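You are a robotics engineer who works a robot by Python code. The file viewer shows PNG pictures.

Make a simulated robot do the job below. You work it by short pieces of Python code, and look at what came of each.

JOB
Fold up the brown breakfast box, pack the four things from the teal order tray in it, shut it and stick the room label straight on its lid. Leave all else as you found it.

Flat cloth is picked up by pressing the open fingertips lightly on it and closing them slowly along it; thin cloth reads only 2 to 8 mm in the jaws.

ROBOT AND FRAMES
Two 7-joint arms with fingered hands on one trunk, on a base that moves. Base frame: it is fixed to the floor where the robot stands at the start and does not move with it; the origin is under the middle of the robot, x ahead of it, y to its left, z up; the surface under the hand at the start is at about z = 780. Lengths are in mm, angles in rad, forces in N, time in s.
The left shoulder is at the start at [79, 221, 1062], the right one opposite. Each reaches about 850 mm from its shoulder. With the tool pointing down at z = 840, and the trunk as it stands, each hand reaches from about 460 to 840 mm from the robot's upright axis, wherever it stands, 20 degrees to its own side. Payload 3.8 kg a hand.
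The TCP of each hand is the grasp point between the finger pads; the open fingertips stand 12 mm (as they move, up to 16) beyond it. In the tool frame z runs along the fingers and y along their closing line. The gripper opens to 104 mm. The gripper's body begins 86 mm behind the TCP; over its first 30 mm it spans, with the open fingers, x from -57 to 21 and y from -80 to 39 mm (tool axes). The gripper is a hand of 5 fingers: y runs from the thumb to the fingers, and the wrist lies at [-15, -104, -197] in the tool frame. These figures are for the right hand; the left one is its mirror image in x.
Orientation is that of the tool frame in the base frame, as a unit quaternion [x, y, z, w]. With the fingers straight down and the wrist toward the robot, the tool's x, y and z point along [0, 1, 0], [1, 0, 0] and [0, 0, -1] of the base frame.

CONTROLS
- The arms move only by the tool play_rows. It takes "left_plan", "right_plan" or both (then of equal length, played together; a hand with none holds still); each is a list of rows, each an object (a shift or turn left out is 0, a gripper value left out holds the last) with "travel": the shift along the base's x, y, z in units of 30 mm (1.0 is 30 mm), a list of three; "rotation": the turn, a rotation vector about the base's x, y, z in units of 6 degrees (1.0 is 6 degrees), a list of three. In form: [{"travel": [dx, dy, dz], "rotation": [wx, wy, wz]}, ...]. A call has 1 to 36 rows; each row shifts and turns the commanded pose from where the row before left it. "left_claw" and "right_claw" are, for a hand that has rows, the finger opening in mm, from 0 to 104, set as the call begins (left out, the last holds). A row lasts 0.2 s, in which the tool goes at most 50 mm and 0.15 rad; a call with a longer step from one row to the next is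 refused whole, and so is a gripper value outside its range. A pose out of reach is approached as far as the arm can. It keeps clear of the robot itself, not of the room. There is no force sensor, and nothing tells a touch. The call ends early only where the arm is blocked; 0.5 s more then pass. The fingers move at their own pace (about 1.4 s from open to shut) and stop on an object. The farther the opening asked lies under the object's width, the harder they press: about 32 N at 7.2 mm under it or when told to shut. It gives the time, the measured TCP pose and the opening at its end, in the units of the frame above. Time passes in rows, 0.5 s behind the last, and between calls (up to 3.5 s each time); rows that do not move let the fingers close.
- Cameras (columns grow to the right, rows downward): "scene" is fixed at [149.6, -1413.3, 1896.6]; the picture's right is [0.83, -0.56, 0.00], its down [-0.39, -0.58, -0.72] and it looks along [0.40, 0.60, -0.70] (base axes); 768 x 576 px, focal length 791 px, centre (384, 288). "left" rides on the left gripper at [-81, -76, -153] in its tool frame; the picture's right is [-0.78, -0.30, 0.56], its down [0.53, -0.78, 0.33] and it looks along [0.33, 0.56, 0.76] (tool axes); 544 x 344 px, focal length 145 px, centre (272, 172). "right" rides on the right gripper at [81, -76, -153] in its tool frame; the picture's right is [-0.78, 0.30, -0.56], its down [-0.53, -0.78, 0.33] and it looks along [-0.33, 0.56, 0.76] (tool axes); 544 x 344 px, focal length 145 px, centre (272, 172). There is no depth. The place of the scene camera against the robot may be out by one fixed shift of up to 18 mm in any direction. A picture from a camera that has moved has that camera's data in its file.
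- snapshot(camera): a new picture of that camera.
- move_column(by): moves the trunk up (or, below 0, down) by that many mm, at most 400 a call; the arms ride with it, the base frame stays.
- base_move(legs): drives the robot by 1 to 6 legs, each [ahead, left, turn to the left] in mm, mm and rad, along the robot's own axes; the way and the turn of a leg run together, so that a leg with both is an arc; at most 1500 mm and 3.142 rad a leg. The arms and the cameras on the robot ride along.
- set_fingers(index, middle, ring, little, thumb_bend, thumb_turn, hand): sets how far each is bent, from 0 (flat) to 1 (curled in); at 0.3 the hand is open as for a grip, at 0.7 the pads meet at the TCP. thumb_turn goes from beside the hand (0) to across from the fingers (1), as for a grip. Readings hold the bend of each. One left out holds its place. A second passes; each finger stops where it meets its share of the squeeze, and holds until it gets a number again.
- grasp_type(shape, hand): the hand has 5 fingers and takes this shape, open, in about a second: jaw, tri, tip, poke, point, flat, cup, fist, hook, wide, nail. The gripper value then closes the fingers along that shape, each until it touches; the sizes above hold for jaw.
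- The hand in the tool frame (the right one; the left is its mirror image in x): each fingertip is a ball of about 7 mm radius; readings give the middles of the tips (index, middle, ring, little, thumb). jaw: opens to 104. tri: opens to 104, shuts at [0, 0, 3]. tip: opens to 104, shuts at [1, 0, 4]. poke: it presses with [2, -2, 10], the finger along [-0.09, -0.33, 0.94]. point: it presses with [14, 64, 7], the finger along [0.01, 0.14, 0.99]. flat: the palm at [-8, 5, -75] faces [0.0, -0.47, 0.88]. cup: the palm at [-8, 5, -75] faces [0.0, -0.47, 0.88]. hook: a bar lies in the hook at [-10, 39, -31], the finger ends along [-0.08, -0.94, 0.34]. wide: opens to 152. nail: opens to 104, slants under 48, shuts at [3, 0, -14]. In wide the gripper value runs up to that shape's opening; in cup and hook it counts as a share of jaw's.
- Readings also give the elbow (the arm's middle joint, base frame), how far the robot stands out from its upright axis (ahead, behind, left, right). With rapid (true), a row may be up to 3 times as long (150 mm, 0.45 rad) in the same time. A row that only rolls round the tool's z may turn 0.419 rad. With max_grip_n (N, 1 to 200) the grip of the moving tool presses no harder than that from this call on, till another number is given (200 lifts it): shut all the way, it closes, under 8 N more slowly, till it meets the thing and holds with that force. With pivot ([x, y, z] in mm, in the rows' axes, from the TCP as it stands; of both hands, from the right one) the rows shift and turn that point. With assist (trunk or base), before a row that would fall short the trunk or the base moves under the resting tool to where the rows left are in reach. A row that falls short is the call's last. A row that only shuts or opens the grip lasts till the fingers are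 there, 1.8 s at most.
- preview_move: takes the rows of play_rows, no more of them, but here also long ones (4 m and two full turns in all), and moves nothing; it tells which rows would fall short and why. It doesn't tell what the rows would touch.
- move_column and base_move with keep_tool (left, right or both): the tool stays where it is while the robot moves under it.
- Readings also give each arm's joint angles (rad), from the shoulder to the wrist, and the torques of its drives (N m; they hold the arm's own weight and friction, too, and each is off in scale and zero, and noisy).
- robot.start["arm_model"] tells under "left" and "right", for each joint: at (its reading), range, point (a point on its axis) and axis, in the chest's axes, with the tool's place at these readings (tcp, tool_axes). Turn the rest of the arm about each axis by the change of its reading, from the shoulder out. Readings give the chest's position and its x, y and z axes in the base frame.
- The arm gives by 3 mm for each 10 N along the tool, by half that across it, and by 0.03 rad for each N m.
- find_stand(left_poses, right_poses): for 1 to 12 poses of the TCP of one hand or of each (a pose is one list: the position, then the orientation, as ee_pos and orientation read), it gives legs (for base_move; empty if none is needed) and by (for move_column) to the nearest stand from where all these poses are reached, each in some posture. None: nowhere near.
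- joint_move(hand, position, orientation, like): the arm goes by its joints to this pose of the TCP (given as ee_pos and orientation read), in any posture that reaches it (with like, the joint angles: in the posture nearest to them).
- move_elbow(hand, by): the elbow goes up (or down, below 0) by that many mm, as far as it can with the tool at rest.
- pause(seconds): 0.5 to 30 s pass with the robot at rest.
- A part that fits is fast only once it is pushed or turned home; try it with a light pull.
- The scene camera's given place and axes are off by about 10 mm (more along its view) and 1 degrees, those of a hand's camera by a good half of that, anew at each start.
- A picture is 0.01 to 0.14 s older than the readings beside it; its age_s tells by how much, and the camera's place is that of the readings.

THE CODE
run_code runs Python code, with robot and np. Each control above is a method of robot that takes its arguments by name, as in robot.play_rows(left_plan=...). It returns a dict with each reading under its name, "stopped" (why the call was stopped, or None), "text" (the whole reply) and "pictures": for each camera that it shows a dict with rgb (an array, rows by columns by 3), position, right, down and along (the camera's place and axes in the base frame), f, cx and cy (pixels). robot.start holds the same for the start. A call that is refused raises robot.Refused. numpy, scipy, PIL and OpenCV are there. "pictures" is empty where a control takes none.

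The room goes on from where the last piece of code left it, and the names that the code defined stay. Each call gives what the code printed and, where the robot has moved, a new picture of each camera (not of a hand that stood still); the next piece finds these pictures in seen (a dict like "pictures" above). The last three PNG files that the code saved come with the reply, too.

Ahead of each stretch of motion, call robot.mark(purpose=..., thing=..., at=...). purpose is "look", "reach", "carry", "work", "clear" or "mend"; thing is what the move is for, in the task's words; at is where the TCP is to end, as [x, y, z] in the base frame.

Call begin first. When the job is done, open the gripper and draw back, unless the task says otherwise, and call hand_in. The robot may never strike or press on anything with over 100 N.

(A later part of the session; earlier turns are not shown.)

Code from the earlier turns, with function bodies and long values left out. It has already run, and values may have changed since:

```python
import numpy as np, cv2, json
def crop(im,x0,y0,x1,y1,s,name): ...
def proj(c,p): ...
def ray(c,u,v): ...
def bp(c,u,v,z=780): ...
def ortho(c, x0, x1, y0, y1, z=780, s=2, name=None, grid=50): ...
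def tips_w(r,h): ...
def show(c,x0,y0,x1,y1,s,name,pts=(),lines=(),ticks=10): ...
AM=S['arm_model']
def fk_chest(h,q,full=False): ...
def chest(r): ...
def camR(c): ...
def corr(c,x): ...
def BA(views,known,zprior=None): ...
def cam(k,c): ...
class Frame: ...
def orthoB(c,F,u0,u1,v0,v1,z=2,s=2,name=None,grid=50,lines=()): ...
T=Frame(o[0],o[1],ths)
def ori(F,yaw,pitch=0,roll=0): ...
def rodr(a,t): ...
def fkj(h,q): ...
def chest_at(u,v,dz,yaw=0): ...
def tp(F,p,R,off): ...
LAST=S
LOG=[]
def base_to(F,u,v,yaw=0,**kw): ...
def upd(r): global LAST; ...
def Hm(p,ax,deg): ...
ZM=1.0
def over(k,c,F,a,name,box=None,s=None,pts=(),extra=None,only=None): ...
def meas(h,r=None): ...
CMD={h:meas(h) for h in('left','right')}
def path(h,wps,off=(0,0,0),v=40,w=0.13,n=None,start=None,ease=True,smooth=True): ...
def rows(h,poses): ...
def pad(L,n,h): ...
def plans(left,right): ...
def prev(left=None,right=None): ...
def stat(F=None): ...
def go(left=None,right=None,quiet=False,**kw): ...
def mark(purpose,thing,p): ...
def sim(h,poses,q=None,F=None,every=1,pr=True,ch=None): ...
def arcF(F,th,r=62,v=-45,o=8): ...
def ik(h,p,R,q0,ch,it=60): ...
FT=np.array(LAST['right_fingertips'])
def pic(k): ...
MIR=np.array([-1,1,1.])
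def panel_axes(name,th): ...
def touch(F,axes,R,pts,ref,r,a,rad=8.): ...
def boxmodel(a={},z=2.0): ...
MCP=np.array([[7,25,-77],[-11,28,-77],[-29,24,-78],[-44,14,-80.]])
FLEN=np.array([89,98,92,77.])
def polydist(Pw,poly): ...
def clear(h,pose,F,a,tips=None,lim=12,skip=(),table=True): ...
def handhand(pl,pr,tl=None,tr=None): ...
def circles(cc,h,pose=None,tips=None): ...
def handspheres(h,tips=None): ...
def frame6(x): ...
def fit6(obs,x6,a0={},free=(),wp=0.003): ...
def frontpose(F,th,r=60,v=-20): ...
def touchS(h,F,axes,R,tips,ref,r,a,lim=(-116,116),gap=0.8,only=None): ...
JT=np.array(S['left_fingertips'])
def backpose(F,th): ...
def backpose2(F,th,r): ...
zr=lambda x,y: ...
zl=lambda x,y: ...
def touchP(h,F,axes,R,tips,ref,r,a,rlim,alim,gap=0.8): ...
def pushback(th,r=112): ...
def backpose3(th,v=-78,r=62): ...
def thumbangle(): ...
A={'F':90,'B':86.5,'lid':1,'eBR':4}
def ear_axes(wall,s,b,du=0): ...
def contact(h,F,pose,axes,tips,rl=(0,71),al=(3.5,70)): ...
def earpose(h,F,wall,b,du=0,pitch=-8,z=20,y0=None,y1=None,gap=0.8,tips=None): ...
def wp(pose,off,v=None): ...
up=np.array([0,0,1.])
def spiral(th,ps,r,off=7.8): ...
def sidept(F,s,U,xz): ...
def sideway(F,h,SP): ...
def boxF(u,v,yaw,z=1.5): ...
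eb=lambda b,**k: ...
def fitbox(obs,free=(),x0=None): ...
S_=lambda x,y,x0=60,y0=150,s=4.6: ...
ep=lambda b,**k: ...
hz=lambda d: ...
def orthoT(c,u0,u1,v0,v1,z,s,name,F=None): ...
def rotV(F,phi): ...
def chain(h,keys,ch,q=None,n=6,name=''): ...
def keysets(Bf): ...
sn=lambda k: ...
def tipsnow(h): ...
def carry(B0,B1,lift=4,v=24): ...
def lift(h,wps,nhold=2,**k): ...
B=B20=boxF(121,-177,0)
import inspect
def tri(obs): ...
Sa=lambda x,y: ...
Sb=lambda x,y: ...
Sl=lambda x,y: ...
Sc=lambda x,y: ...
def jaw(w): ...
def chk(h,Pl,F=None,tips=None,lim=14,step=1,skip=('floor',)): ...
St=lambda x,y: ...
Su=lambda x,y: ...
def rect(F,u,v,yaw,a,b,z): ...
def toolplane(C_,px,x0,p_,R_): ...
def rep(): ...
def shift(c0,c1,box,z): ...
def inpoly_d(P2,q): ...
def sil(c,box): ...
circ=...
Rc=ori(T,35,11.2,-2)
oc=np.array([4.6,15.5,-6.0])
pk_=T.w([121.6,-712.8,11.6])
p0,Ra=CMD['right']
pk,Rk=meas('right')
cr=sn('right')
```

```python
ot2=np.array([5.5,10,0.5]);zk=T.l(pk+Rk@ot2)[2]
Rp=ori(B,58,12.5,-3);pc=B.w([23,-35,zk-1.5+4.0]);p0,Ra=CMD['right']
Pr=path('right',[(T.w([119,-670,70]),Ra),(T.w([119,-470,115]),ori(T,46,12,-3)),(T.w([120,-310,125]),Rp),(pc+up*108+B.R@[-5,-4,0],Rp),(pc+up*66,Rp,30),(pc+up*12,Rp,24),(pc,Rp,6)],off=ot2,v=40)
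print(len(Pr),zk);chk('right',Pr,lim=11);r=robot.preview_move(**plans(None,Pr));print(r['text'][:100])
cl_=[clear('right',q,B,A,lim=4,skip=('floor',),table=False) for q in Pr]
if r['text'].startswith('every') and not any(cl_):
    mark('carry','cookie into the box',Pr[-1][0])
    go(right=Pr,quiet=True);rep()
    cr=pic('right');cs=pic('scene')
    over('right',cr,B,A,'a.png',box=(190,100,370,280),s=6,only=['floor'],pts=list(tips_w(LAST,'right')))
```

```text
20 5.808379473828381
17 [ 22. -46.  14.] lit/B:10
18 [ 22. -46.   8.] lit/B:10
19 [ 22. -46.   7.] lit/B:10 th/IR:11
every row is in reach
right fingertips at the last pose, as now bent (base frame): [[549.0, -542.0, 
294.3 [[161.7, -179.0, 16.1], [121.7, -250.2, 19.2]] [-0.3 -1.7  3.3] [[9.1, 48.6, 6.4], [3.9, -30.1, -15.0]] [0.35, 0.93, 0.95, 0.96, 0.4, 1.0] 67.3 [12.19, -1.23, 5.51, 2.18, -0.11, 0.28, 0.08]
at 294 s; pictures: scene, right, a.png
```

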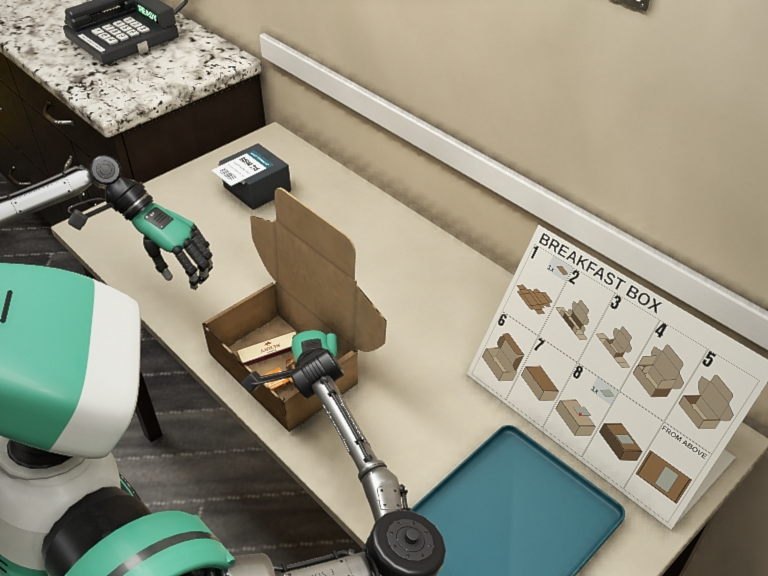

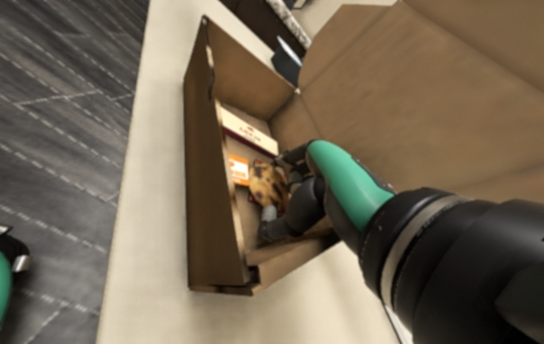

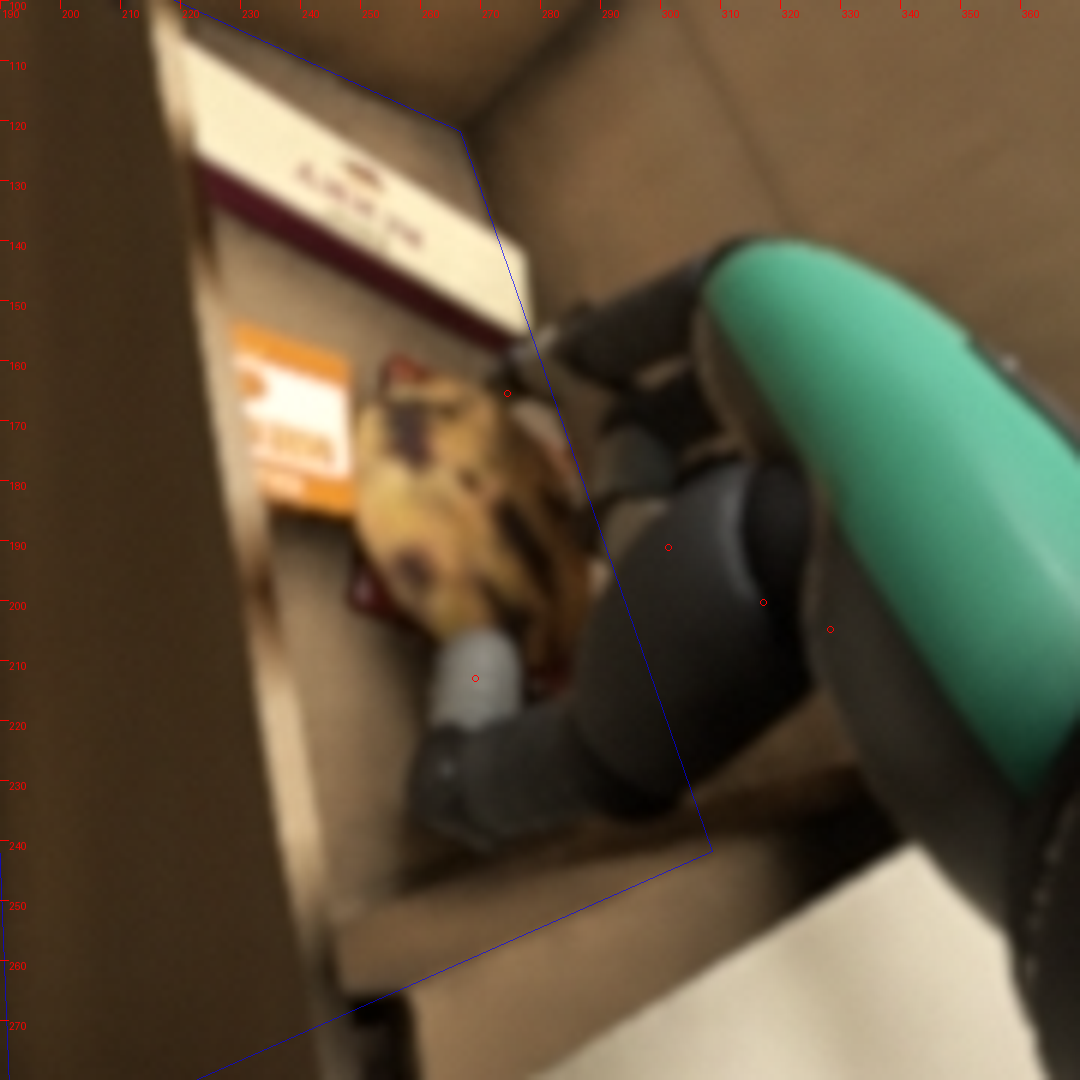

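```python
p0,Ra=CMD['right'];mark('clear','cookie',p0+up*120)
upd(robot.set_fingers(index=0.3,hand='right'))
go(right=[(p0+up*1,Ra),(p0+up*2,Ra),(p0+up*3,Ra)],max_grip_n=200,quiet=True);rep()
cr=sn('right');over('right',cr,B,A,'c.png',box=(220,120,330,250),s=7,only=['floor'],pts=list(tips_w(LAST,'right')))
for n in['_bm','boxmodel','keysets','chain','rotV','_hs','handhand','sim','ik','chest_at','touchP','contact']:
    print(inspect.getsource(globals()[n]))
print(A)
for n in['FT','FTL','FT2','FL2','HT','HL','JT']: print(n,np.round(globals()[n],1).tolist())
```

```text
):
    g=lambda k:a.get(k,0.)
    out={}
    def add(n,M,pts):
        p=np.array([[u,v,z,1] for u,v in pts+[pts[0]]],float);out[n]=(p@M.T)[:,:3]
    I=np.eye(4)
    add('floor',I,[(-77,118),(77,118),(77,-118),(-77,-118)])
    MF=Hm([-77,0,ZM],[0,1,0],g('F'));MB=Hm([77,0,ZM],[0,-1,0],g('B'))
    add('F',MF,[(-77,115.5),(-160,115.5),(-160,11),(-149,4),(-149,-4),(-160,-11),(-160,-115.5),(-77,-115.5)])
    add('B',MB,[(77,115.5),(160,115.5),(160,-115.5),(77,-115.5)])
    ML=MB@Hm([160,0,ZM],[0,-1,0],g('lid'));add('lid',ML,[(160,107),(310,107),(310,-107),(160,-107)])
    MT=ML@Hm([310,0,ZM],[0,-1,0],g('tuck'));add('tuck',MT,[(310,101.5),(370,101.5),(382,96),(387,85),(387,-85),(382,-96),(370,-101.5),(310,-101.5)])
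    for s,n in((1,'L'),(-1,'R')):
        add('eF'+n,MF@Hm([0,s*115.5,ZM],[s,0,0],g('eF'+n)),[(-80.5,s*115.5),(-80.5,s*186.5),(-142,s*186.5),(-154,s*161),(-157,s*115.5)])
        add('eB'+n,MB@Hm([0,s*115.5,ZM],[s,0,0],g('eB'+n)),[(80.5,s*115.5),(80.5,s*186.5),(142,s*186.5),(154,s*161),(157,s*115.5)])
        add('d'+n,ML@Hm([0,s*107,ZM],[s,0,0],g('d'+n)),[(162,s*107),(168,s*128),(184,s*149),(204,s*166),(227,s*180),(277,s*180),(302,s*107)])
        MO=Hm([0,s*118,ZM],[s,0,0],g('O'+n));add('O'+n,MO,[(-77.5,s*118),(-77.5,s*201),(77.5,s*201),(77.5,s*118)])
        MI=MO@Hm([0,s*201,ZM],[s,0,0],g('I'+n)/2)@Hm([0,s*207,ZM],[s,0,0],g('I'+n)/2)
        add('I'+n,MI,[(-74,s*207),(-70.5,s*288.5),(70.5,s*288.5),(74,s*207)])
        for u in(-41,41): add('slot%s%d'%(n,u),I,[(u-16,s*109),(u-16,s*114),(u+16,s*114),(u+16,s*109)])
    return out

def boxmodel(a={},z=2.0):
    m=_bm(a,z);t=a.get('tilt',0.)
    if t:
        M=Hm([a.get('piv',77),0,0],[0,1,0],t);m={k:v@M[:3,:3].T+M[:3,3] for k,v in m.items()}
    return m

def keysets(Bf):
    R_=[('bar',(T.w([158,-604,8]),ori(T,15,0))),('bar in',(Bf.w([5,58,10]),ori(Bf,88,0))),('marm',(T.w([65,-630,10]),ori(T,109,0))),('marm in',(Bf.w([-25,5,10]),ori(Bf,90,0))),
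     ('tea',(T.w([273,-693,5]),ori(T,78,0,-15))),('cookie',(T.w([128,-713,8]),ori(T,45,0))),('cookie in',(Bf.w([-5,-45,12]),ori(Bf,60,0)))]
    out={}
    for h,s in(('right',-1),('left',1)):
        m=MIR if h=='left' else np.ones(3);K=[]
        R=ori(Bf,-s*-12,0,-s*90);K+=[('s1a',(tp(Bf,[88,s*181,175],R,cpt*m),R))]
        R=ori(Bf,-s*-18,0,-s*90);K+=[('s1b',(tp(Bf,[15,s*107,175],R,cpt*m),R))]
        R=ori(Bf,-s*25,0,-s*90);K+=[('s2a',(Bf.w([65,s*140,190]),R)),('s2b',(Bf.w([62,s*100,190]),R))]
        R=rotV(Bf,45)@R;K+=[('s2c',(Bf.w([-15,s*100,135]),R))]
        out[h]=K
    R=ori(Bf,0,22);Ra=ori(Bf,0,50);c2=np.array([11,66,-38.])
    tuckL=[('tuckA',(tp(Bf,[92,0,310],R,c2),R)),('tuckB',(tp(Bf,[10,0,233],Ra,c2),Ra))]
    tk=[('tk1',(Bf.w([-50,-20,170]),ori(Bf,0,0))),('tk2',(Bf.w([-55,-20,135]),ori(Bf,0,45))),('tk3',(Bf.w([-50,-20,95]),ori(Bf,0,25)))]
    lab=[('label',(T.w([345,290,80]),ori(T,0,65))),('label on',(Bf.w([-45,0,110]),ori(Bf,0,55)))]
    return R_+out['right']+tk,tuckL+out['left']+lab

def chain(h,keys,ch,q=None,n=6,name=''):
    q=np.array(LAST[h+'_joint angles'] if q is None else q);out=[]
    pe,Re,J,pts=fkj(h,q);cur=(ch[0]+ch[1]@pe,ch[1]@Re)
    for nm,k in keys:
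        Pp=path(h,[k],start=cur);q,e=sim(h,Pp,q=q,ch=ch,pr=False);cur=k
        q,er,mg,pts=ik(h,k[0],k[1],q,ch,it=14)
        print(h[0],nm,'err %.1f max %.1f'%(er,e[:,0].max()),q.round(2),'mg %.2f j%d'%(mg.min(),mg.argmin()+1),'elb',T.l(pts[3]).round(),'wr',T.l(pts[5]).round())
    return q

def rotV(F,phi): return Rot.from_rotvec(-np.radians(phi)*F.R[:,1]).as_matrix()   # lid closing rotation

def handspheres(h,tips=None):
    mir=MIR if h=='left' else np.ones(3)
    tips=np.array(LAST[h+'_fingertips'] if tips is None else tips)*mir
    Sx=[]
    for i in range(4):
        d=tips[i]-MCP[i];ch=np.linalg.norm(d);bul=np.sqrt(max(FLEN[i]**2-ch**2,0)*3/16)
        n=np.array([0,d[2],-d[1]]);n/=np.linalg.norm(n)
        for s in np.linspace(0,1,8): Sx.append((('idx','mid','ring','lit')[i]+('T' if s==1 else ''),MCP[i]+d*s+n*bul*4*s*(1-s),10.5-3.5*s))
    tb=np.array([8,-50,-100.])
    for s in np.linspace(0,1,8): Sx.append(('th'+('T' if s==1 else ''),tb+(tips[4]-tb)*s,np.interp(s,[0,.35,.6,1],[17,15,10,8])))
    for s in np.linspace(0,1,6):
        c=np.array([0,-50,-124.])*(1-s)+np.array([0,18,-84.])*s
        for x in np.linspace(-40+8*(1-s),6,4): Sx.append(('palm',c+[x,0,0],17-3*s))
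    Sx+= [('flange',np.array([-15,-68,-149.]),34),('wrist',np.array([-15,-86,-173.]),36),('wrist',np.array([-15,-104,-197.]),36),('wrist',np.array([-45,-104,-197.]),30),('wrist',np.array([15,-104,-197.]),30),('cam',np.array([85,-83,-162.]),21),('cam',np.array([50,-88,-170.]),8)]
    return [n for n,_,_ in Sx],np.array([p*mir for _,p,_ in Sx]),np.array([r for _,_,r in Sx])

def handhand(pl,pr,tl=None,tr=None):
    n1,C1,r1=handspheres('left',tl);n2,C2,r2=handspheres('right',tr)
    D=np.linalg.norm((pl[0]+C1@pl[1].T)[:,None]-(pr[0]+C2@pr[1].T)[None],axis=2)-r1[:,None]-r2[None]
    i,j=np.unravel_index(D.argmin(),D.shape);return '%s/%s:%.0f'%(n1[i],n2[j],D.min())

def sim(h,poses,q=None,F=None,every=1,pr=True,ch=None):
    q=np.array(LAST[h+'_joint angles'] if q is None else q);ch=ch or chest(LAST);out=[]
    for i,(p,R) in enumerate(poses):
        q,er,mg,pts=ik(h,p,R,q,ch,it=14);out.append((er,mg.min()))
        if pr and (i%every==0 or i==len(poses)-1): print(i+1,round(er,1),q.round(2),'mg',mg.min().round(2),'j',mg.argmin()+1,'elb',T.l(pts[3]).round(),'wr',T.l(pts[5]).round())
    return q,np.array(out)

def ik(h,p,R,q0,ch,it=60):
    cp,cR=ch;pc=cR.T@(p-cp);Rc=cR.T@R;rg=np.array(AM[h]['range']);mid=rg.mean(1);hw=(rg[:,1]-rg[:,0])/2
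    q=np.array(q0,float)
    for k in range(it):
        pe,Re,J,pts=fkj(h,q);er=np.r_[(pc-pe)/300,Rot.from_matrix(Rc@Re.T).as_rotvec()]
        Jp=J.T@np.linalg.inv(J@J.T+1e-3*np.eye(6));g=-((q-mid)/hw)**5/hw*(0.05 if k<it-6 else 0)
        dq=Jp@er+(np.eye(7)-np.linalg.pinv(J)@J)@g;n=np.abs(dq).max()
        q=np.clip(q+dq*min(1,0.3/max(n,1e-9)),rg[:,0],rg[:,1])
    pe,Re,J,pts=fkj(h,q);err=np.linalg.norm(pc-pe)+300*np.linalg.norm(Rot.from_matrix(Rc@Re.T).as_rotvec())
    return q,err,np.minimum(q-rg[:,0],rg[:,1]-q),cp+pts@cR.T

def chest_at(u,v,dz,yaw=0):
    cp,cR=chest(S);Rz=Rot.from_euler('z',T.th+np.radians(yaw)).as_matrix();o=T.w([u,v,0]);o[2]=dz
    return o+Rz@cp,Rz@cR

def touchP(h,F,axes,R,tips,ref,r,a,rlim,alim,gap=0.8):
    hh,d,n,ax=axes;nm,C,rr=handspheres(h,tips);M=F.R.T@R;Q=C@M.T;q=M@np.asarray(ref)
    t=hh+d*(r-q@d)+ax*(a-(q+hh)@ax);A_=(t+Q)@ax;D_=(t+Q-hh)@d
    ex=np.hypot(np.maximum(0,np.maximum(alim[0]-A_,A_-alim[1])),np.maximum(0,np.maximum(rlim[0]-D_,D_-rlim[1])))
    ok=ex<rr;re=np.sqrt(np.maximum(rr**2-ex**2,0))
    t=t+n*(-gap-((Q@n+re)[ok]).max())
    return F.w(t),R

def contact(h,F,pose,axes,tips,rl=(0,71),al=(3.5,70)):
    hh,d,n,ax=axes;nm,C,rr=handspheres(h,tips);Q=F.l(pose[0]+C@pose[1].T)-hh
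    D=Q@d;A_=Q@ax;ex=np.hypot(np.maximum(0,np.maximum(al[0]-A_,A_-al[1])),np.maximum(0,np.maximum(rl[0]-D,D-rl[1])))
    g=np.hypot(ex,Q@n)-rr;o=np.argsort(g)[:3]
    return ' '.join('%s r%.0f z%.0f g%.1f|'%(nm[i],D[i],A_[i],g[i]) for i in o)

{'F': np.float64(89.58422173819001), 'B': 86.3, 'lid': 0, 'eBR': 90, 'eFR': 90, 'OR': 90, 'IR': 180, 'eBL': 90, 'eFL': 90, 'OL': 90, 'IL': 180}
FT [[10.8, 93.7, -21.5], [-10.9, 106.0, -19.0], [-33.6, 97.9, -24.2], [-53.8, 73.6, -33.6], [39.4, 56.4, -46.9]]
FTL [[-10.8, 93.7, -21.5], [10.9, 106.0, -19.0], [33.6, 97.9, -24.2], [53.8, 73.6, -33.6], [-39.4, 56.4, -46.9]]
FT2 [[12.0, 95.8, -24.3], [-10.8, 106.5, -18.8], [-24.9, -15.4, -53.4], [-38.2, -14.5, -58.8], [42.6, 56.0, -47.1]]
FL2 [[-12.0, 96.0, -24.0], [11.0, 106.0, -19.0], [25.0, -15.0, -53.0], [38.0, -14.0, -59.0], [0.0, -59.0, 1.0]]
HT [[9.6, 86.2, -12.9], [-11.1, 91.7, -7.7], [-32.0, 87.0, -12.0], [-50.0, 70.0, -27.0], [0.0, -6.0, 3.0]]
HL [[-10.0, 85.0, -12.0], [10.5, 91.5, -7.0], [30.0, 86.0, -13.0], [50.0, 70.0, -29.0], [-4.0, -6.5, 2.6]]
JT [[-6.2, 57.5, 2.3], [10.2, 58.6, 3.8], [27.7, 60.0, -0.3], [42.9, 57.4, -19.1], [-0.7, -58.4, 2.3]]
at 296 s; pictures: scene, c.png
```

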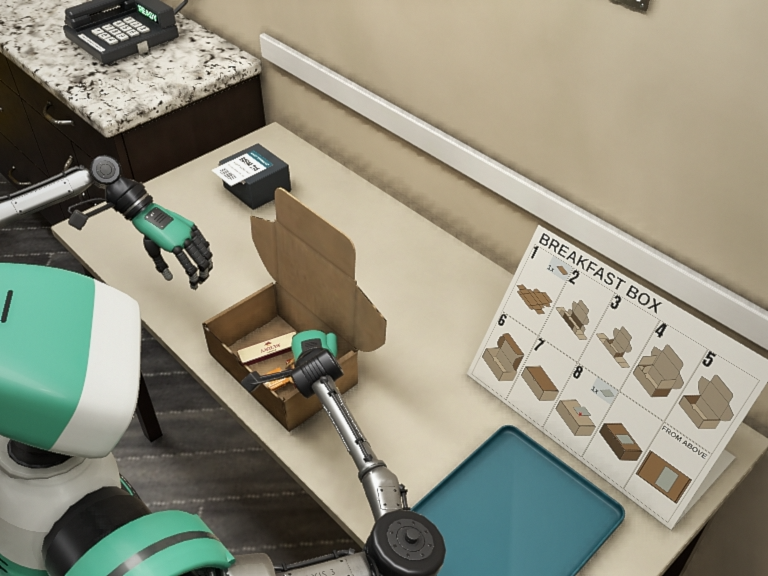

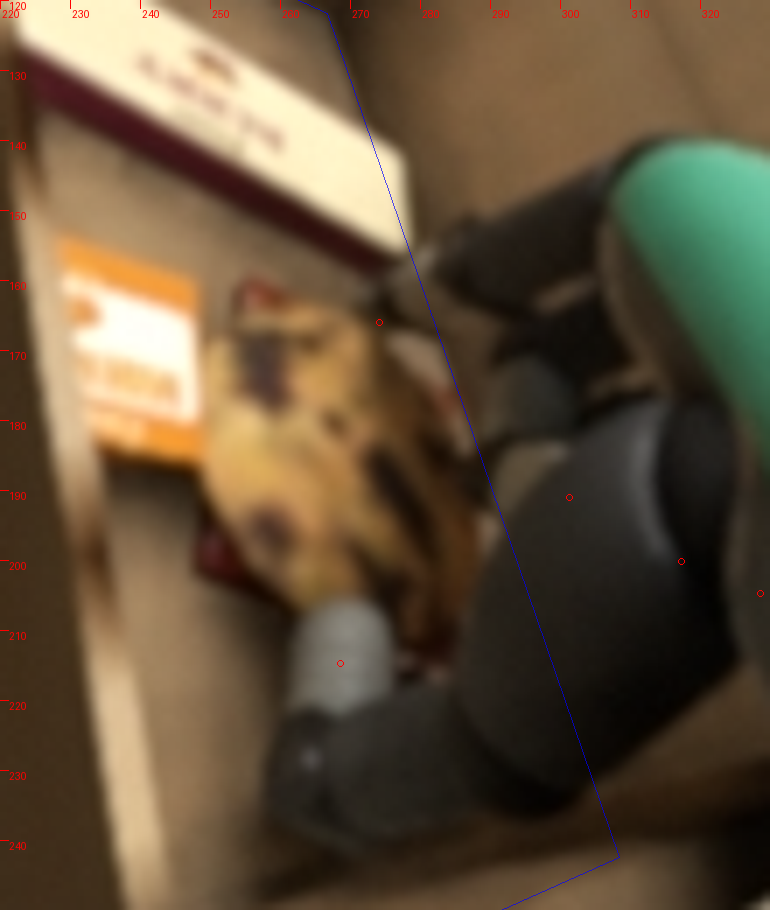

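```python
for r in LOG[-4:]: print(r['time_s'],np.array(r['right_fingertips'])[[0,4]].tolist(),r['right_bend'],r['right_gripper_width'],r['right_joint torques'])
print(((tipsnow('right')-meas('right')[0])@meas('right')[1]).round(1)[[0,4]])
```

```text
290.2 [[9.1, 48.6, 6.4], [2.5, -31.3, -15.0]] [0.35, 0.93, 0.95, 0.96, 0.39, 1.0] 67.8 [7.4, 3.1, 8.02, 0.35, 0.18, 0.94, 0.17]
294.3 [[9.1, 48.6, 6.4], [3.9, -30.1, -15.0]] [0.35, 0.93, 0.95, 0.96, 0.4, 1.0] 67.3 [12.19, -1.23, 5.51, 2.18, -0.11, 0.28, 0.08]
295.2 [[8.4, 49.7, 6.1], [3.9, -30.1, -15.0]] [0.35, 0.93, 0.95, 0.96, 0.4, 1.0] 68.1 [12.91, -1.91, 6.28, 1.88, -0.24, 0.39, 0.09]
296.3 [[9.3, 46.6, 5.9], [3.2, -31.8, -14.1]] [0.36, 0.93, 0.95, 0.96, 0.39, 1.0] 66.3 [14.47, -1.81, 6.88, 1.68, -0.15, 0.48, 0.05]
[[  9.1  47.2   8.9]
 [  2.8 -30.6 -11.7]]
at 296 s; pictures: scene
```

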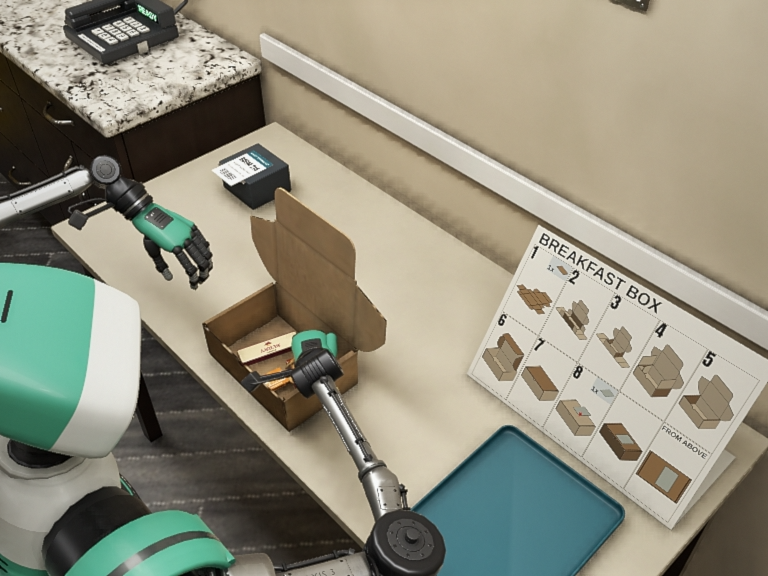

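```python
upd(robot.set_fingers(index=0.26,hand='right'));rep()
cr=sn('right');over('right',cr,B,A,'c.png',box=(220,120,330,250),s=7,only=['floor'],pts=list(tips_w(LAST,'right')))
```

```text
297.5 [[170.6, -169.0, 23.6], [122.1, -250.9, 17.5]] [ 0.2 -1.1 -0.1] [[6.7, 62.5, 1.0], [3.3, -31.7, -13.6]] [0.27, 0.93, 0.95, 0.96, 0.39, 1.0] 80.4 [15.19, -2.26, 8.31, 2.4, -0.31, 0.97, 0.14]
at 297 s; pictures: scene, right, c.png
```

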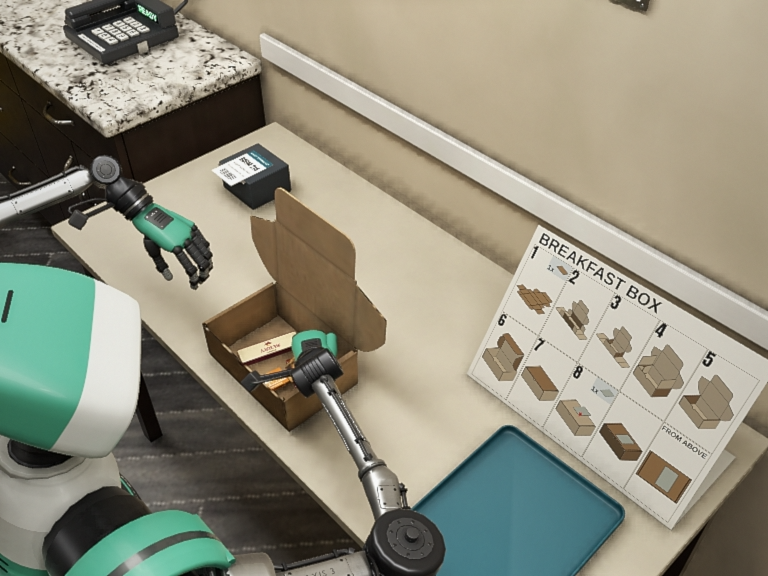

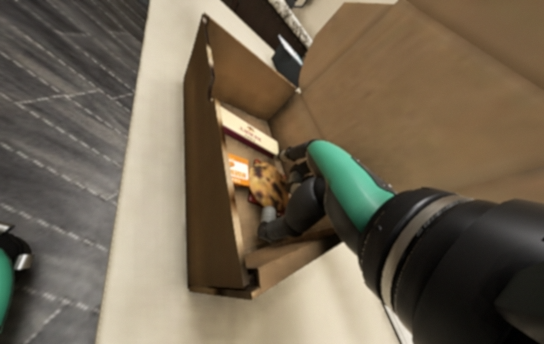

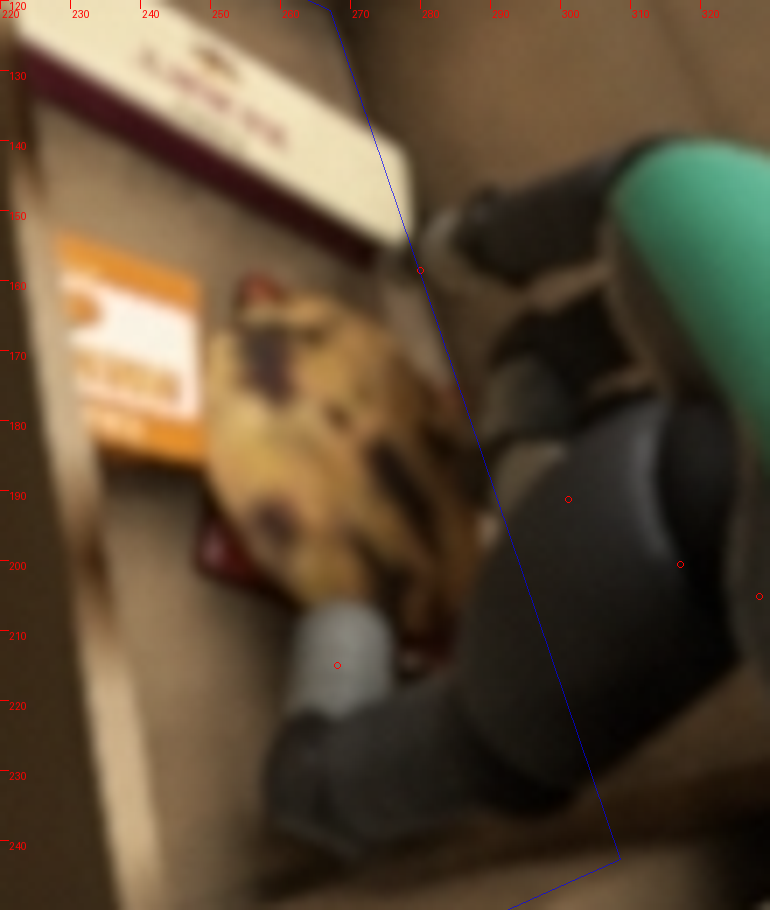

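```python
print(MCP,FLEN,ZM)
def lidframe(a):
    m=boxmodel(a,z=ZM);L=m['lid'];h=(L[0]+L[3])/2;s=(L[1]-L[0]);s/=np.linalg.norm(s);n=np.cross(s,[0,1,0.]) # n: inner side
    return h,s,n
def Ax(**k): return {**A,**k}
print(lidframe(A),lidframe(Ax(lid=50)))
def tuckpt(a,x,V=0,o=0):
    h,s,n=lidframe(a);t=np.radians(a.get('tuck',0));d=s*np.cos(t)+n*np.sin(t);out=s*np.sin(t)-n*np.cos(t)
    return h+150*s+x*d+o*out+[0,V,0]
def flappt(a,sg,s_,d_,o=0):
    h,s,n=lidframe(a);b=np.radians(a.get('dL' if sg>0 else 'dR',0));v=np.array([0,sg,0.]);d=v*np.cos(b)+n*np.sin(b);out=v*np.sin(b)-n*np.cos(b)
    return h+107*v+s_*s+d_*d+o*out
# 1 tuck pinch (left)
PJ=np.array([3.,0,3])
def tuckpose(F,th,phi,lead,x=58,V=15):
    a=Ax(lid=phi,tuck=th);R=ori(F,0,th+phi-(90-A['B'])+lead);return F.w(tuckpt(a,x,V))-R@PJ,R
# 2 flap squeeze
def flatpose(F,sg,b,phi,psi,over_=30,gap=0.5):
    h='left' if sg>0 else 'right';m=MIR if sg>0 else np.ones(3);a=Ax(lid=phi,dL=b,dR=b);R=ori(F,-sg*psi,0,-sg*90)
    tip=FT[1]*m;dv=(FT[1]-MCP[1]);dv/=np.linalg.norm(dv);c=tip-dv*m*over_
    p=F.w(flappt(a,sg,92,73))-R@c+F.R[:,1]*sg*40
    nm,C,rr=handspheres(h,FT*m);poly=F.w(boxmodel(a,z=ZM)['dL' if sg>0 else 'dR'])
    for i in range(30):
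        d=(polydist(p+C@R.T,poly)-rr-0.75).min()-gap;p=p-F.R[:,1]*sg*d*0.9
    return p,R
# 3 cup
def cuppose(F,sg,b,phi,d_=50,s_=108,psi=25,w=52,rot=None):
    m=MIR if sg>0 else np.ones(3);a=Ax(lid=phi,dL=b,dR=b);R=rotV(F,(phi if rot is None else rot)-(90-A['B']))@ori(F,-sg*psi,0,-sg*90)
    return F.w(flappt(a,sg,s_,d_,8.5))-R@(jaw(w)[4]*m),R
ch=chest_at(-450,-160,0)
KL=[('pre',(tuckpose(B,0,0,8)[0]+up*45,tuckpose(B,0,0,8)[1])),('t0',tuckpose(B,0,0,8)),('t50',tuckpose(B,50,5,5)),('t98',tuckpose(B,98,5,0))]
for sg,h in((1,'left'),(-1,'right')):
    K=(KL if sg>0 else [])+[('f0',flatpose(B,sg,0,0,-12)),('f45',flatpose(B,sg,45,5,-30)),('f92',flatpose(B,sg,92,5,-30)),('c47',cuppose(B,sg,47,0,45)),('c98',cuppose(B,sg,98,4)),('c98/50',cuppose(B,sg,98,50))]
    for n,k in K: print(n,B.l(k[0]).round())
    chain(h,K,ch)
```

```text
[[  7.  25. -77.]
 [-11.  28. -77.]
 [-29.  24. -78.]
 [-44.  14. -80.]] [89. 98. 92. 77.] 1.0
(array([82.356,  0.   , 83.827]), array([0.065, 0.   , 0.998]), array([-0.998,  0.   ,  0.065])) (array([82.356,  0.   , 83.827]), array([-0.723,  0.   ,  0.691]), array([-0.691,  0.   , -0.723]))
pre [ 96.  12. 339.]
t0 [ 96.  12. 294.]
t50 [ 31.  12. 272.]
t98 [ 19.  12. 224.]
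f0 [ 16. 140. 187.]
f45 [-24.  95. 186.]
f92 [-45.  48. 185.]
c47 [ 93. 132. 191.]
c98 [ 62.  97. 192.]
c98/50 [ -9.  97. 144.]
l pre err 0.0 max 0.0 [ 2.21  0.15 -1.41  1.02  1.24 -1.5   0.85] mg 0.51 j6 elb [-103.   77.  399.] wr [  98. -150.  530.]
l t0 err 0.0 max 0.0 [ 2.15  0.22 -1.44  1.15  1.2  -1.45  0.93] mg 0.55 j6 elb [-97.  94. 380.] wr [  98. -150.  485.]
l t50 err 0.0 max 0.0 [ 2.05  0.5  -1.74  2.07  0.09 -1.56  1.72] mg 0.44 j4 elb [-107.  174.  339.] wr [ -70. -150.  296.]
l t98 err 0.0 max 0.0 [ 1.64  0.39 -1.95  1.78 -1.06 -1.78  1.92] mg 0.22 j6 elb [-97. 146. 223.] wr [ -38. -150.   90.]
l f0 err 0.0 max 2.8 [ 0.87  1.17 -0.82  1.99 -0.08  0.03  2.87] mg 0.13 j7 elb [-277.  321.  186.] wr [ -6. 134. 173.]
l f45 err 0.0 max 0.0 [ 0.46  0.88 -0.52  2.33 -0.19 -0.59  2.6 ] mg 0.18 j4 elb [-304.  277.   95.] wr [-92.  37. 172.]
l f92 err 0.0 max 0.0 [ 0.43  0.68 -0.59  2.37 -0.24 -0.7   2.44] mg 0.14 j4 elb [-302.  232.   54.] wr [-113.  -11.  172.]
l c47 err 0.0 max 0.0 [ 1.79  0.6  -1.93  0.8   0.35  1.21  2.9 ] mg 0.10 j7 elb [-115.  203.  264.] wr [202. 178. 179.]
l c98 err 0.0 max 0.0 [ 1.81  0.71 -1.91  1.11  0.35  1.02  2.78] mg 0.22 j7 elb [-132.  230.  271.] wr [172. 143. 178.]
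l c98/50 err 0.0 max 0.0 [ 1.56  0.89 -1.65  1.38  0.28  1.01  1.88] mg 0.92 j3 elb [-172.  269.  228.] wr [115. 143. 127.]
f0 [  16. -140.  187.]
f45 [-24. -95. 186.]
f92 [-45. -48. 185.]
c47 [  93. -132.  191.]
c98 [ 62. -97. 192.]
c98/50 [ -9. -97. 144.]
r f0 err 0.0 max 0.0 [ 0.61  1.13 -0.5   1.96  2.33 -0.17  0.4 ] mg 0.53 j5 elb [-298. -640.  164.] wr [  -6. -488.  173.]
r f45 err 0.0 max 0.0 [ 1.04  1.28 -1.15  2.33  2.63  0.63  0.16] mg 0.18 j4 elb [-285. -654.  214.] wr [ -92. -391.  172.]
r f92 err 0.0 max 0.0 [ 1.07  1.16 -1.22  2.4   2.67  0.79  0.03] mg 0.12 j4 elb [-259. -638.  192.] wr [-113. -344.  172.]
r c47 err 0.0 max 0.0 [ 1.32  0.49 -0.61  0.72  2.31 -1.39  0.14] mg 0.55 j5 elb [-126. -505.  177.] wr [ 202. -532.  179.]
r c98 err 0.0 max 0.0 [ 1.14  0.54 -0.53  1.06  2.26 -1.24  0.19] mg 0.61 j5 elb [-154. -519.  139.] wr [ 172. -497.  178.]
r c98/50 err 0.0 max 0.0 [ 0.79  0.47 -0.21  1.34  2.19 -1.31 -0.58] mg 0.67 j5 elb [-210. -509.   72.] wr [ 115. -497.  127.]
at 297 s; pictures: none, as the robot has not moved
```

```python
for stand in[(-460,-165),(-480,-170)]:
  ch=chest_at(*stand,0);print(stand)
  sg=1;f0=flatpose(B,sg,0,0,-3)
  K=KL+[('rel',tuckpose(B,60,0,0,x=125)),('mid',(B.w([-5,130,270]),ori(B,0,20,-50))),('rdy',(f0[0]+B.R@[10,25,0],f0[1])),('f0',f0),('f20',flatpose(B,sg,20,5,-20)),('f45',flatpose(B,sg,45,5,-26)),('f92',flatpose(B,sg,92,5,-28)),('c47',cuppose(B,sg,47,0,45)),('c98',cuppose(B,sg,98,4)),('c98/50',cuppose(B,sg,98,50))]
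  chain('left',K,ch)
print(AM['left']['range'],AM['right']['range'])
```

```text
(-460, -165)
l pre err 0.0 max 0.0 [ 2.21  0.14 -1.41  0.96  1.24 -1.48  0.81] mg 0.53 j6 elb [-112.   67.  398.] wr [  98. -150.  530.]
l t0 err 0.0 max 0.0 [ 2.14  0.21 -1.44  1.1   1.2  -1.44  0.9 ] mg 0.57 j6 elb [-106.   86.  378.] wr [  98. -150.  485.]
l t50 err 0.0 max 0.0 [ 2.03  0.51 -1.73  2.05  0.08 -1.52  1.7 ] mg 0.46 j4 elb [-118.  174.  334.] wr [ -70. -150.  296.]
l t98 err 0.0 max 0.0 [ 1.63  0.4  -1.92  1.75 -1.07 -1.75  1.93] mg 0.26 j6 elb [-109.  145.  219.] wr [ -38. -150.   90.]
l rel err 0.0 max 0.0 [ 1.68  0.5  -1.31  2.19 -0.06 -1.66  1.34] mg 0.33 j4 elb [-113.  171.  254.] wr [-116. -150.  329.]
l mid err 0.0 max 0.0 [ 1.38  1.2  -0.89  2.07  1.36 -0.6   1.05] mg 0.45 j4 elb [-259.  320.  245.] wr [-22. 114. 344.]
l rdy err 0.0 max 0.0 [ 0.69  1.01 -0.46  1.76  2.41 -0.49  0.28] mg 0.46 j5 elb [-286.  297.  144.] wr [ 25. 192. 173.]
l f0 err 0.0 max 0.0 [ 0.67  1.   -0.47  1.83  2.3  -0.42  0.37] mg 0.56 j5 elb [-287.  294.  138.] wr [ 15. 167. 173.]
l f20 err 0.0 max 0.0 [ 1.19  1.27 -1.24  2.15  2.45  0.32  0.42] mg 0.36 j4 elb [-284.  326.  223.] wr [-54.  96. 173.]
l f45 err 0.0 max 0.0 [ 1.26  1.24 -1.36  2.29  2.61  0.59  0.22] mg 0.23 j4 elb [-273.  322.  222.] wr [-88.  54. 172.]
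l f92 err 0.0 max 0.0 [ 1.28  1.09 -1.42  2.34  2.68  0.82  0.08] mg 0.17 j4 elb [-240.  300.  203.] wr [-112.   -2.  172.]
l c47 err 0.0 max 0.0 [ 1.35  0.43 -0.63  0.67  2.29 -1.35  0.13] mg 0.57 j5 elb [-127.  161.  180.] wr [202. 178. 179.]
l c98 err 0.0 max 0.0 [ 1.17  0.48 -0.55  1.03  2.23 -1.2   0.19] mg 0.63 j5 elb [-154.  177.  141.] wr [172. 143. 178.]
l c98/50 err 0.0 max 0.0 [ 0.83  0.43 -0.26  1.32  2.17 -1.27 -0.59] mg 0.70 j5 elb [-209.  169.   73.] wr [115. 143. 127.]
(-480, -170)
l pre err 0.0 max 0.0 [ 2.21  0.09 -1.41  0.82  1.24 -1.44  0.73] mg 0.49 j2 elb [-132.   46.  398.] wr [  98. -150.  530.]
l t0 err 0.0 max 0.0 [ 2.13  0.16 -1.44  0.98  1.2  -1.4   0.83] mg 0.56 j2 elb [-124.   68.  377.] wr [  98. -150.  485.]
l t50 err 0.0 max 0.0 [ 2.    0.52 -1.71  1.99  0.06 -1.46  1.69] mg 0.52 j4 elb [-137.  171.  327.] wr [ -70. -150.  296.]
l t98 err 0.0 max 0.0 [ 1.61  0.41 -1.89  1.69 -1.08 -1.69  1.97] mg 0.31 j6 elb [-130.  141.  215.] wr [ -38. -150.   90.]
l rel err 0.0 max 0.0 [ 1.7   0.52 -1.32  2.14 -0.05 -1.59  1.35] mg 0.38 j4 elb [-135.  171.  257.] wr [-116. -150.  329.]
l mid err 0.0 max 0.0 [ 1.44  1.17 -0.96  1.98  1.41 -0.58  0.98] mg 0.53 j4 elb [-268.  310.  248.] wr [-22. 114. 344.]
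l rdy err 0.0 max 0.0 [ 0.77  0.98 -0.51  1.66  2.41 -0.53  0.27] mg 0.46 j5 elb [-290.  284.  143.] wr [ 25. 192. 173.]
l f0 err 0.0 max 0.0 [ 0.75  0.96 -0.51  1.74  2.31 -0.46  0.35] mg 0.55 j5 elb [-292.  281.  136.] wr [ 15. 167. 173.]
l f20 err 0.0 max 0.0 [ 1.26  1.24 -1.29  2.08  2.4   0.29  0.48] mg 0.44 j4 elb [-293.  317.  224.] wr [-54.  96. 173.]
l f45 err 0.0 max 0.0 [ 1.35  1.21 -1.44  2.21  2.6   0.56  0.27] mg 0.26 j5 elb [-283.  314.  227.] wr [-88.  54. 172.]
l f92 err 0.0 max 0.0 [ 1.37  1.08 -1.49  2.28  2.68  0.78  0.14] mg 0.18 j5 elb [-251.  294.  214.] wr [-112.   -2.  172.]
l c47 err 2.5 max 2.5 [ 1.56  0.26 -0.61  0.19  2.22 -1.51 -0.03] mg 0.16 j4 elb [-118.  111.  233.] wr [200. 178. 179.]
l c98 err 0.0 max 0.0 [ 1.25  0.41 -0.52  0.85  2.18 -1.28  0.14] mg 0.68 j5 elb [-157.  152.  155.] wr [172. 143. 178.]
l c98/50 err 0.0 max 0.0 [ 0.9   0.39 -0.25  1.19  2.14 -1.32 -0.61] mg 0.68 j6 elb [-211.  154.   83.] wr [115. 143. 127.]
[[-1.15192, 2.96706], [-0.40143, 2.56563], [-2.56563, 2.56563], [0.03491, 2.51327], [-2.86234, 2.86234], [-2.00713, 2.00713], [-3.00197, 3.00197]] [[-1.15192, 2.96706], [-0.40143, 2.56563], [-2.56563, 2.56563], [0.03491, 2.51327], [-2.86234, 2.86234], [-2.00713, 2.00713], [-3.00197, 3.00197]]
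at 297 s; pictures: none, as the robot has not moved
```

```python
p0,Ra=CMD['right'];yb=Ra@[0,1,0];yb[2]=0
f0r=flatpose(B,-1,0,0,-3);WR=(f0r[0]+B.R@[0,-55,0],f0r[1]);print(B.l(WR[0]))
Pr=path('right',[(p0-yb*2.5+up*3,Ra,5),(p0-yb*2.5+up*30,Ra,22),(p0+up*108+B.R@[-10,0,0],Ra),(B.w([-5,-125,165]),ori(B,32,8,35)),WR],v=44,w=0.135)
t0=tuckpose(B,0,0,8);preL=(t0[0]+up*48,t0[1])
Pl=path('left',[(B.w([-25,160,260]),ori(B,-45,8)),(B.w([55,60,350]),ori(B,-12,5)),preL],n=len(Pr))
print(len(Pr),len(Pl));prev(Pl,Pr);chk('right',Pr,lim=12);print('left');chk('left',Pl,tips=JT,lim=15)
print([handhand(a,b) for a,b in list(zip(Pl,Pr))[::3]])
q,e=sim('right',Pr,every=4);q2,e=sim('left',Pl,every=5)
ch=chest_at(-460,-165,0);chain('right',[('W',WR)],ch,q=q);chain('left',[('pre',preL)],ch,q=q2)
```

```text
[   8.411 -207.902  186.566]
20 20
every row is in reach
left fingertips at the last pose, as now bent (base frame): [[634.0, -523.0, 1122.0], [631.0, -506.0, 1122.0], [628.0, -489.0, 1125.0], [627.0, -475.0, 1138.0], [571.0, -527.0, 1118.0]]
right fingertips at the last pose, as now bent (base frame): [[611.0, -745.0, 974.0], [551.0, -800.0, 958.0], [548.0, -808.0, 942.0], [548.0, -815.0, 931.0], [519.0, -770.0, 970.0]]
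0 [ 21. -48.  11.] th/IR:10 lit/B:11
left
['mid/idx:188', 'mid/idx:163', 'idxT/idx:172', 'idxT/idxT:215', 'idxT/idxT:238', 'idxT/idxT:252', 'thT/idxT:253']
1 0.0 [ 1.47  0.44 -1.47  1.74  0.9  -0.77  0.4 ] mg 0.78 j 4 elb [ -52. -656.  191.] wr [  70. -350.  183.]
5 0.0 [ 1.63  0.45 -1.34  1.82  1.1  -0.95  0.43] mg 0.69 j 4 elb [ -42. -659.  238.] wr [  63. -352.  294.]
9 0.0 [ 1.53  0.67 -1.17  1.91  1.36 -0.92  0.62] mg 0.6 j 4 elb [ -76. -719.  223.] wr [  75. -439.  309.]
13 0.0 [ 1.31  0.93 -1.02  2.04  1.53 -0.67  0.79] mg 0.48 j 4 elb [-136. -776.  200.] wr [  62. -522.  272.]
17 0.0 [ 1.04  1.11 -0.94  2.13  1.64 -0.26  0.94] mg 0.38 j 4 elb [-193. -808.  188.] wr [  33. -570.  211.]
20 0.0 [ 0.76  1.09 -0.76  2.16  1.3  -0.08  1.39] mg 0.35 j 4 elb [-220. -807.  160.] wr [  15. -576.  173.]
1 0.0 [ 1.69  1.63 -1.32  1.82  2.28 -1.27 -1.06] mg 0.58 j 5 elb [-299.  178.  288.] wr [ 27. 143. 326.]
6 0.0 [ 1.81  1.55 -1.15  1.87  2.08 -1.27 -0.51] mg 0.64 j 4 elb [-279.  177.  294.] wr [ 15. 102. 423.]
11 0.0 [ 1.94  1.31 -1.07  1.84  1.76 -1.39  0.05] mg 0.62 j 6 elb [-213.  160.  308.] wr [ 24.  29. 495.]
16 0.0 [ 2.1   0.97 -1.16  1.71  1.45 -1.55  0.51] mg 0.46 j 6 elb [-136.  111.  345.] wr [ 58. -71. 539.]
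20 0.0 [ 2.15  0.74 -1.28  1.57  1.29 -1.59  0.78] mg 0.41 j 6 elb [-93.  61. 367.] wr [  98. -150.  533.]
r W err 0.0 max 0.0 [ 1.75  1.34 -1.8   1.71  0.43  0.57  2.58] mg 0.42 j7 elb [-288. -665.  269.] wr [  15. -576.  173.]
l pre err 0.0 max 0.0 [ 2.2   0.13 -1.38  0.95  1.22 -1.49  0.8 ] mg 0.52 j6 elb [-112.   65.  397.] wr [  98. -150.  533.]
at 297 s; pictures: scene
```

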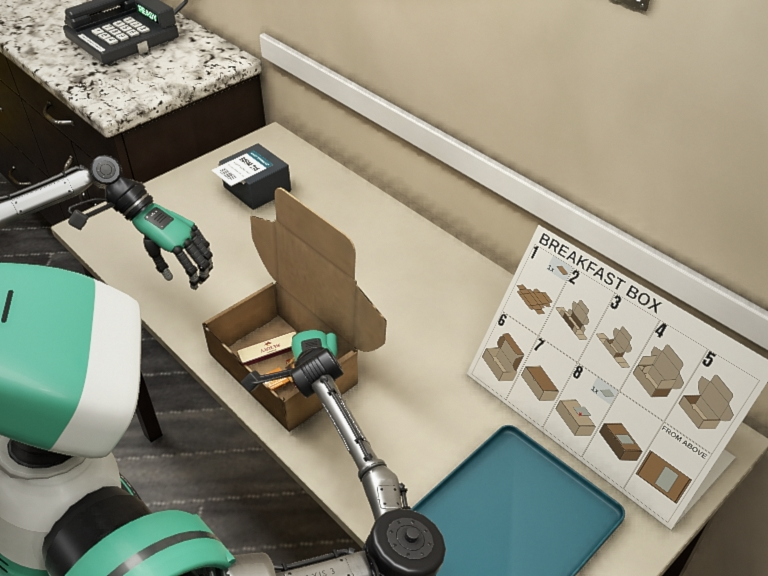

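```python
WR=(B.w([28,-212,188]),ori(B,22,0,90))
Pr=path('right',[(p0-yb*2.5+up*3,Ra,5),(p0-yb*2.5+up*30,Ra,22),(p0+up*108+B.R@[-10,0,0],Ra),(B.w([-5,-135,165]),ori(B,42,8,35)),WR],v=44,w=0.135)
Pl=path('left',[(B.w([-25,160,260]),ori(B,-45,8)),(B.w([55,60,350]),ori(B,-12,5)),preL],n=len(Pr))
print(len(Pr),len(Pl));r=robot.preview_move(**plans(Pl,Pr));print(r['text'][:60]);chk('right',Pr,lim=14);print('left');chk('left',Pl,tips=JT,lim=15)
q,e=sim('right',Pr,every=6)
for t in np.linspace(0,1,5):
    q,er,mg,pts=ik('right',*WR,q,chest_at(-392-68*t,-336+171*t,0),it=20);print(q.round(2),round(er,1))
print(clear('right',WR,B,A,FT,lim=40,table=False))
```

```text
19 19
every row is in reach
left fingertips at the last pose, as n
0 [ 21. -48.  11.] th/IR:10 lit/B:11
1 [ 21. -48.  22.] lit/B:12 lit/lid:12 th/IR:12
15 [  10. -195.  185.] idx/dR:12
16 [  16. -202.  187.] idx/dR:7 idxT/dR:10
17 [  24. -209.  188.] idxT/dR:2 idx/dR:9
18 [  28. -212.  188.] idxT/dR:1 idx/dR:12
left
1 0.0 [ 1.47  0.44 -1.47  1.74  0.9  -0.77  0.4 ] mg 0.78 j 4 elb [ -52. -656.  191.] wr [  70. -350.  183.]
7 0.0 [ 1.59  0.55 -1.24  1.82  1.34 -0.94  0.4 ] mg 0.7 j 4 elb [ -54. -686.  233.] wr [  84. -397.  310.]
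13 0.0 [ 1.28  0.85 -0.95  1.81  1.97 -0.87  0.31] mg 0.7 j 4 elb [-123. -760.  189.] wr [ 116. -547.  268.]
19 0.0 [ 0.9   0.81 -0.65  1.7   2.37 -0.79  0.28] mg 0.49 j 5 elb [-165. -757.  126.] wr [ 126. -611.  175.]
[ 0.88  0.8  -0.63  1.7   2.34 -0.8   0.3 ] 0.0
[ 0.87  0.79 -0.54  1.58  2.36 -0.94  0.27] 0.0
[ 0.9   0.78 -0.48  1.45  2.37 -1.07  0.24] 0.0
[ 0.95  0.76 -0.44  1.28  2.36 -1.22  0.2 ] 0.0
[ 1.05  0.72 -0.41  1.06  2.34 -1.37  0.16] 0.0
idxT/dR:29 idx/dR:33 ringT/dR:37 litT/dR:37 mid/dR:38 ring/dR:38 midT/dR:38
at 297 s; pictures: scene
```

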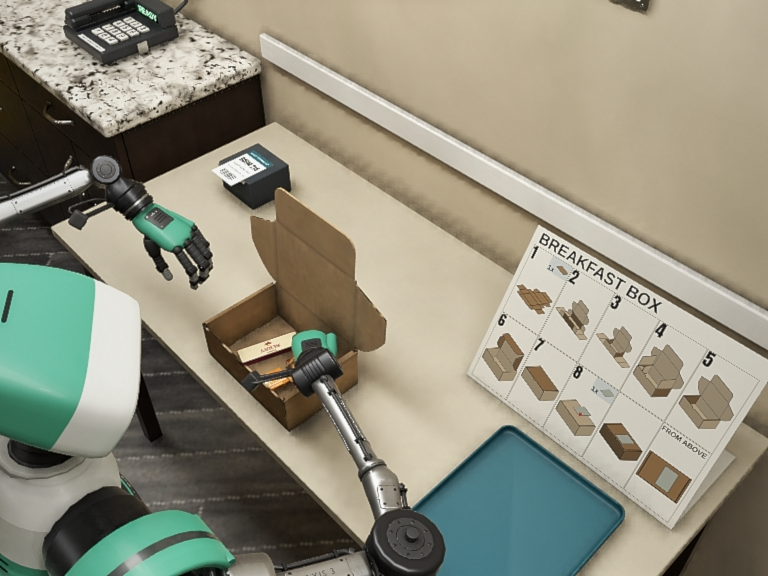

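```python
WR=(B.w([18,-238,188]),ori(B,16,0,90))
Pr=path('right',[(p0-yb*2.5+up*3,Ra,5),(p0-yb*2.5+up*30,Ra,22),(p0+up*108+B.R@[-10,0,0],Ra),(B.w([-8,-150,165]),ori(B,40,8,35)),WR],v=44,w=0.135)
Pl=path('left',[(B.w([-25,160,260]),ori(B,-45,8)),(B.w([55,60,350]),ori(B,-12,5)),preL],n=len(Pr))
r=robot.preview_move(**plans(Pl,Pr));print(r['text'][:60]);chk('right',Pr,lim=16)
if r['text'].startswith('every'):
    mark('reach','lid flaps of the box (tuck flap and side flaps)',preL[0])
    go(Pl,Pr,left_claw=56)
    cs=pic('scene');over('scene',cs,B,A,'a.png',box=(170,150,430,440),s=3.8,only=['floor','lid','tuck','dL','dR'])
    cl=pic('left');over('left',cl,B,A,'b.png',box=(100,60,420,344),s=3.6,only=['floor','lid','tuck','dL','dR'])
```

```text
every row is in reach
left fingertips at the last pose, as n
0 [ 21. -48.  11.] th/IR:10 lit/B:11 lit/lid:14
1 [ 21. -48.  23.] lit/B:12 lit/lid:12 th/IR:12
2 [ 21. -48.  50.] lit/lid:14
left tcp [ 217.6 -165.5  341.7] err [ 1.1 -0.5 -2.2] rot [ 0.1 -0.  -0.1] w 55.1 bend [0.49, 0.49, 0.49, 0.48, 0.48, 1.0] 
   q [2.14, 0.738, -1.265, 1.564, 1.279, -1.597, 0.775] elb [-94.  59. 363.] 
   tips [[252.9, -171.6, 340.5], [253.3, -154.6, 340.3], [252.7, -137.6, 342.7], [253.4, -123.8, 356.3], [182.2, -165.4, 336.3]]
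right tcp [ 137.  -415.8  189.4] err [-2.  -0.8 -0.1] rot [-0.1  0.1 -0.1] w 82.0 bend [0.26, 0.93, 0.95, 0.96, 0.39, 1.0] 
   q [0.833, 0.977, -0.661, 1.826, 2.494, -0.641, 0.222] elb [-196. -789.  147.] 
   tips [[197.8, -396.6, 195.9], [147.7, -461.8, 180.8], [145.8, -471.0, 164.0], [146.4, -477.3, 153.1], [110.3, -437.6, 192.7]]
at 302 s; pictures: scene, right, left, a.png, b.png
```

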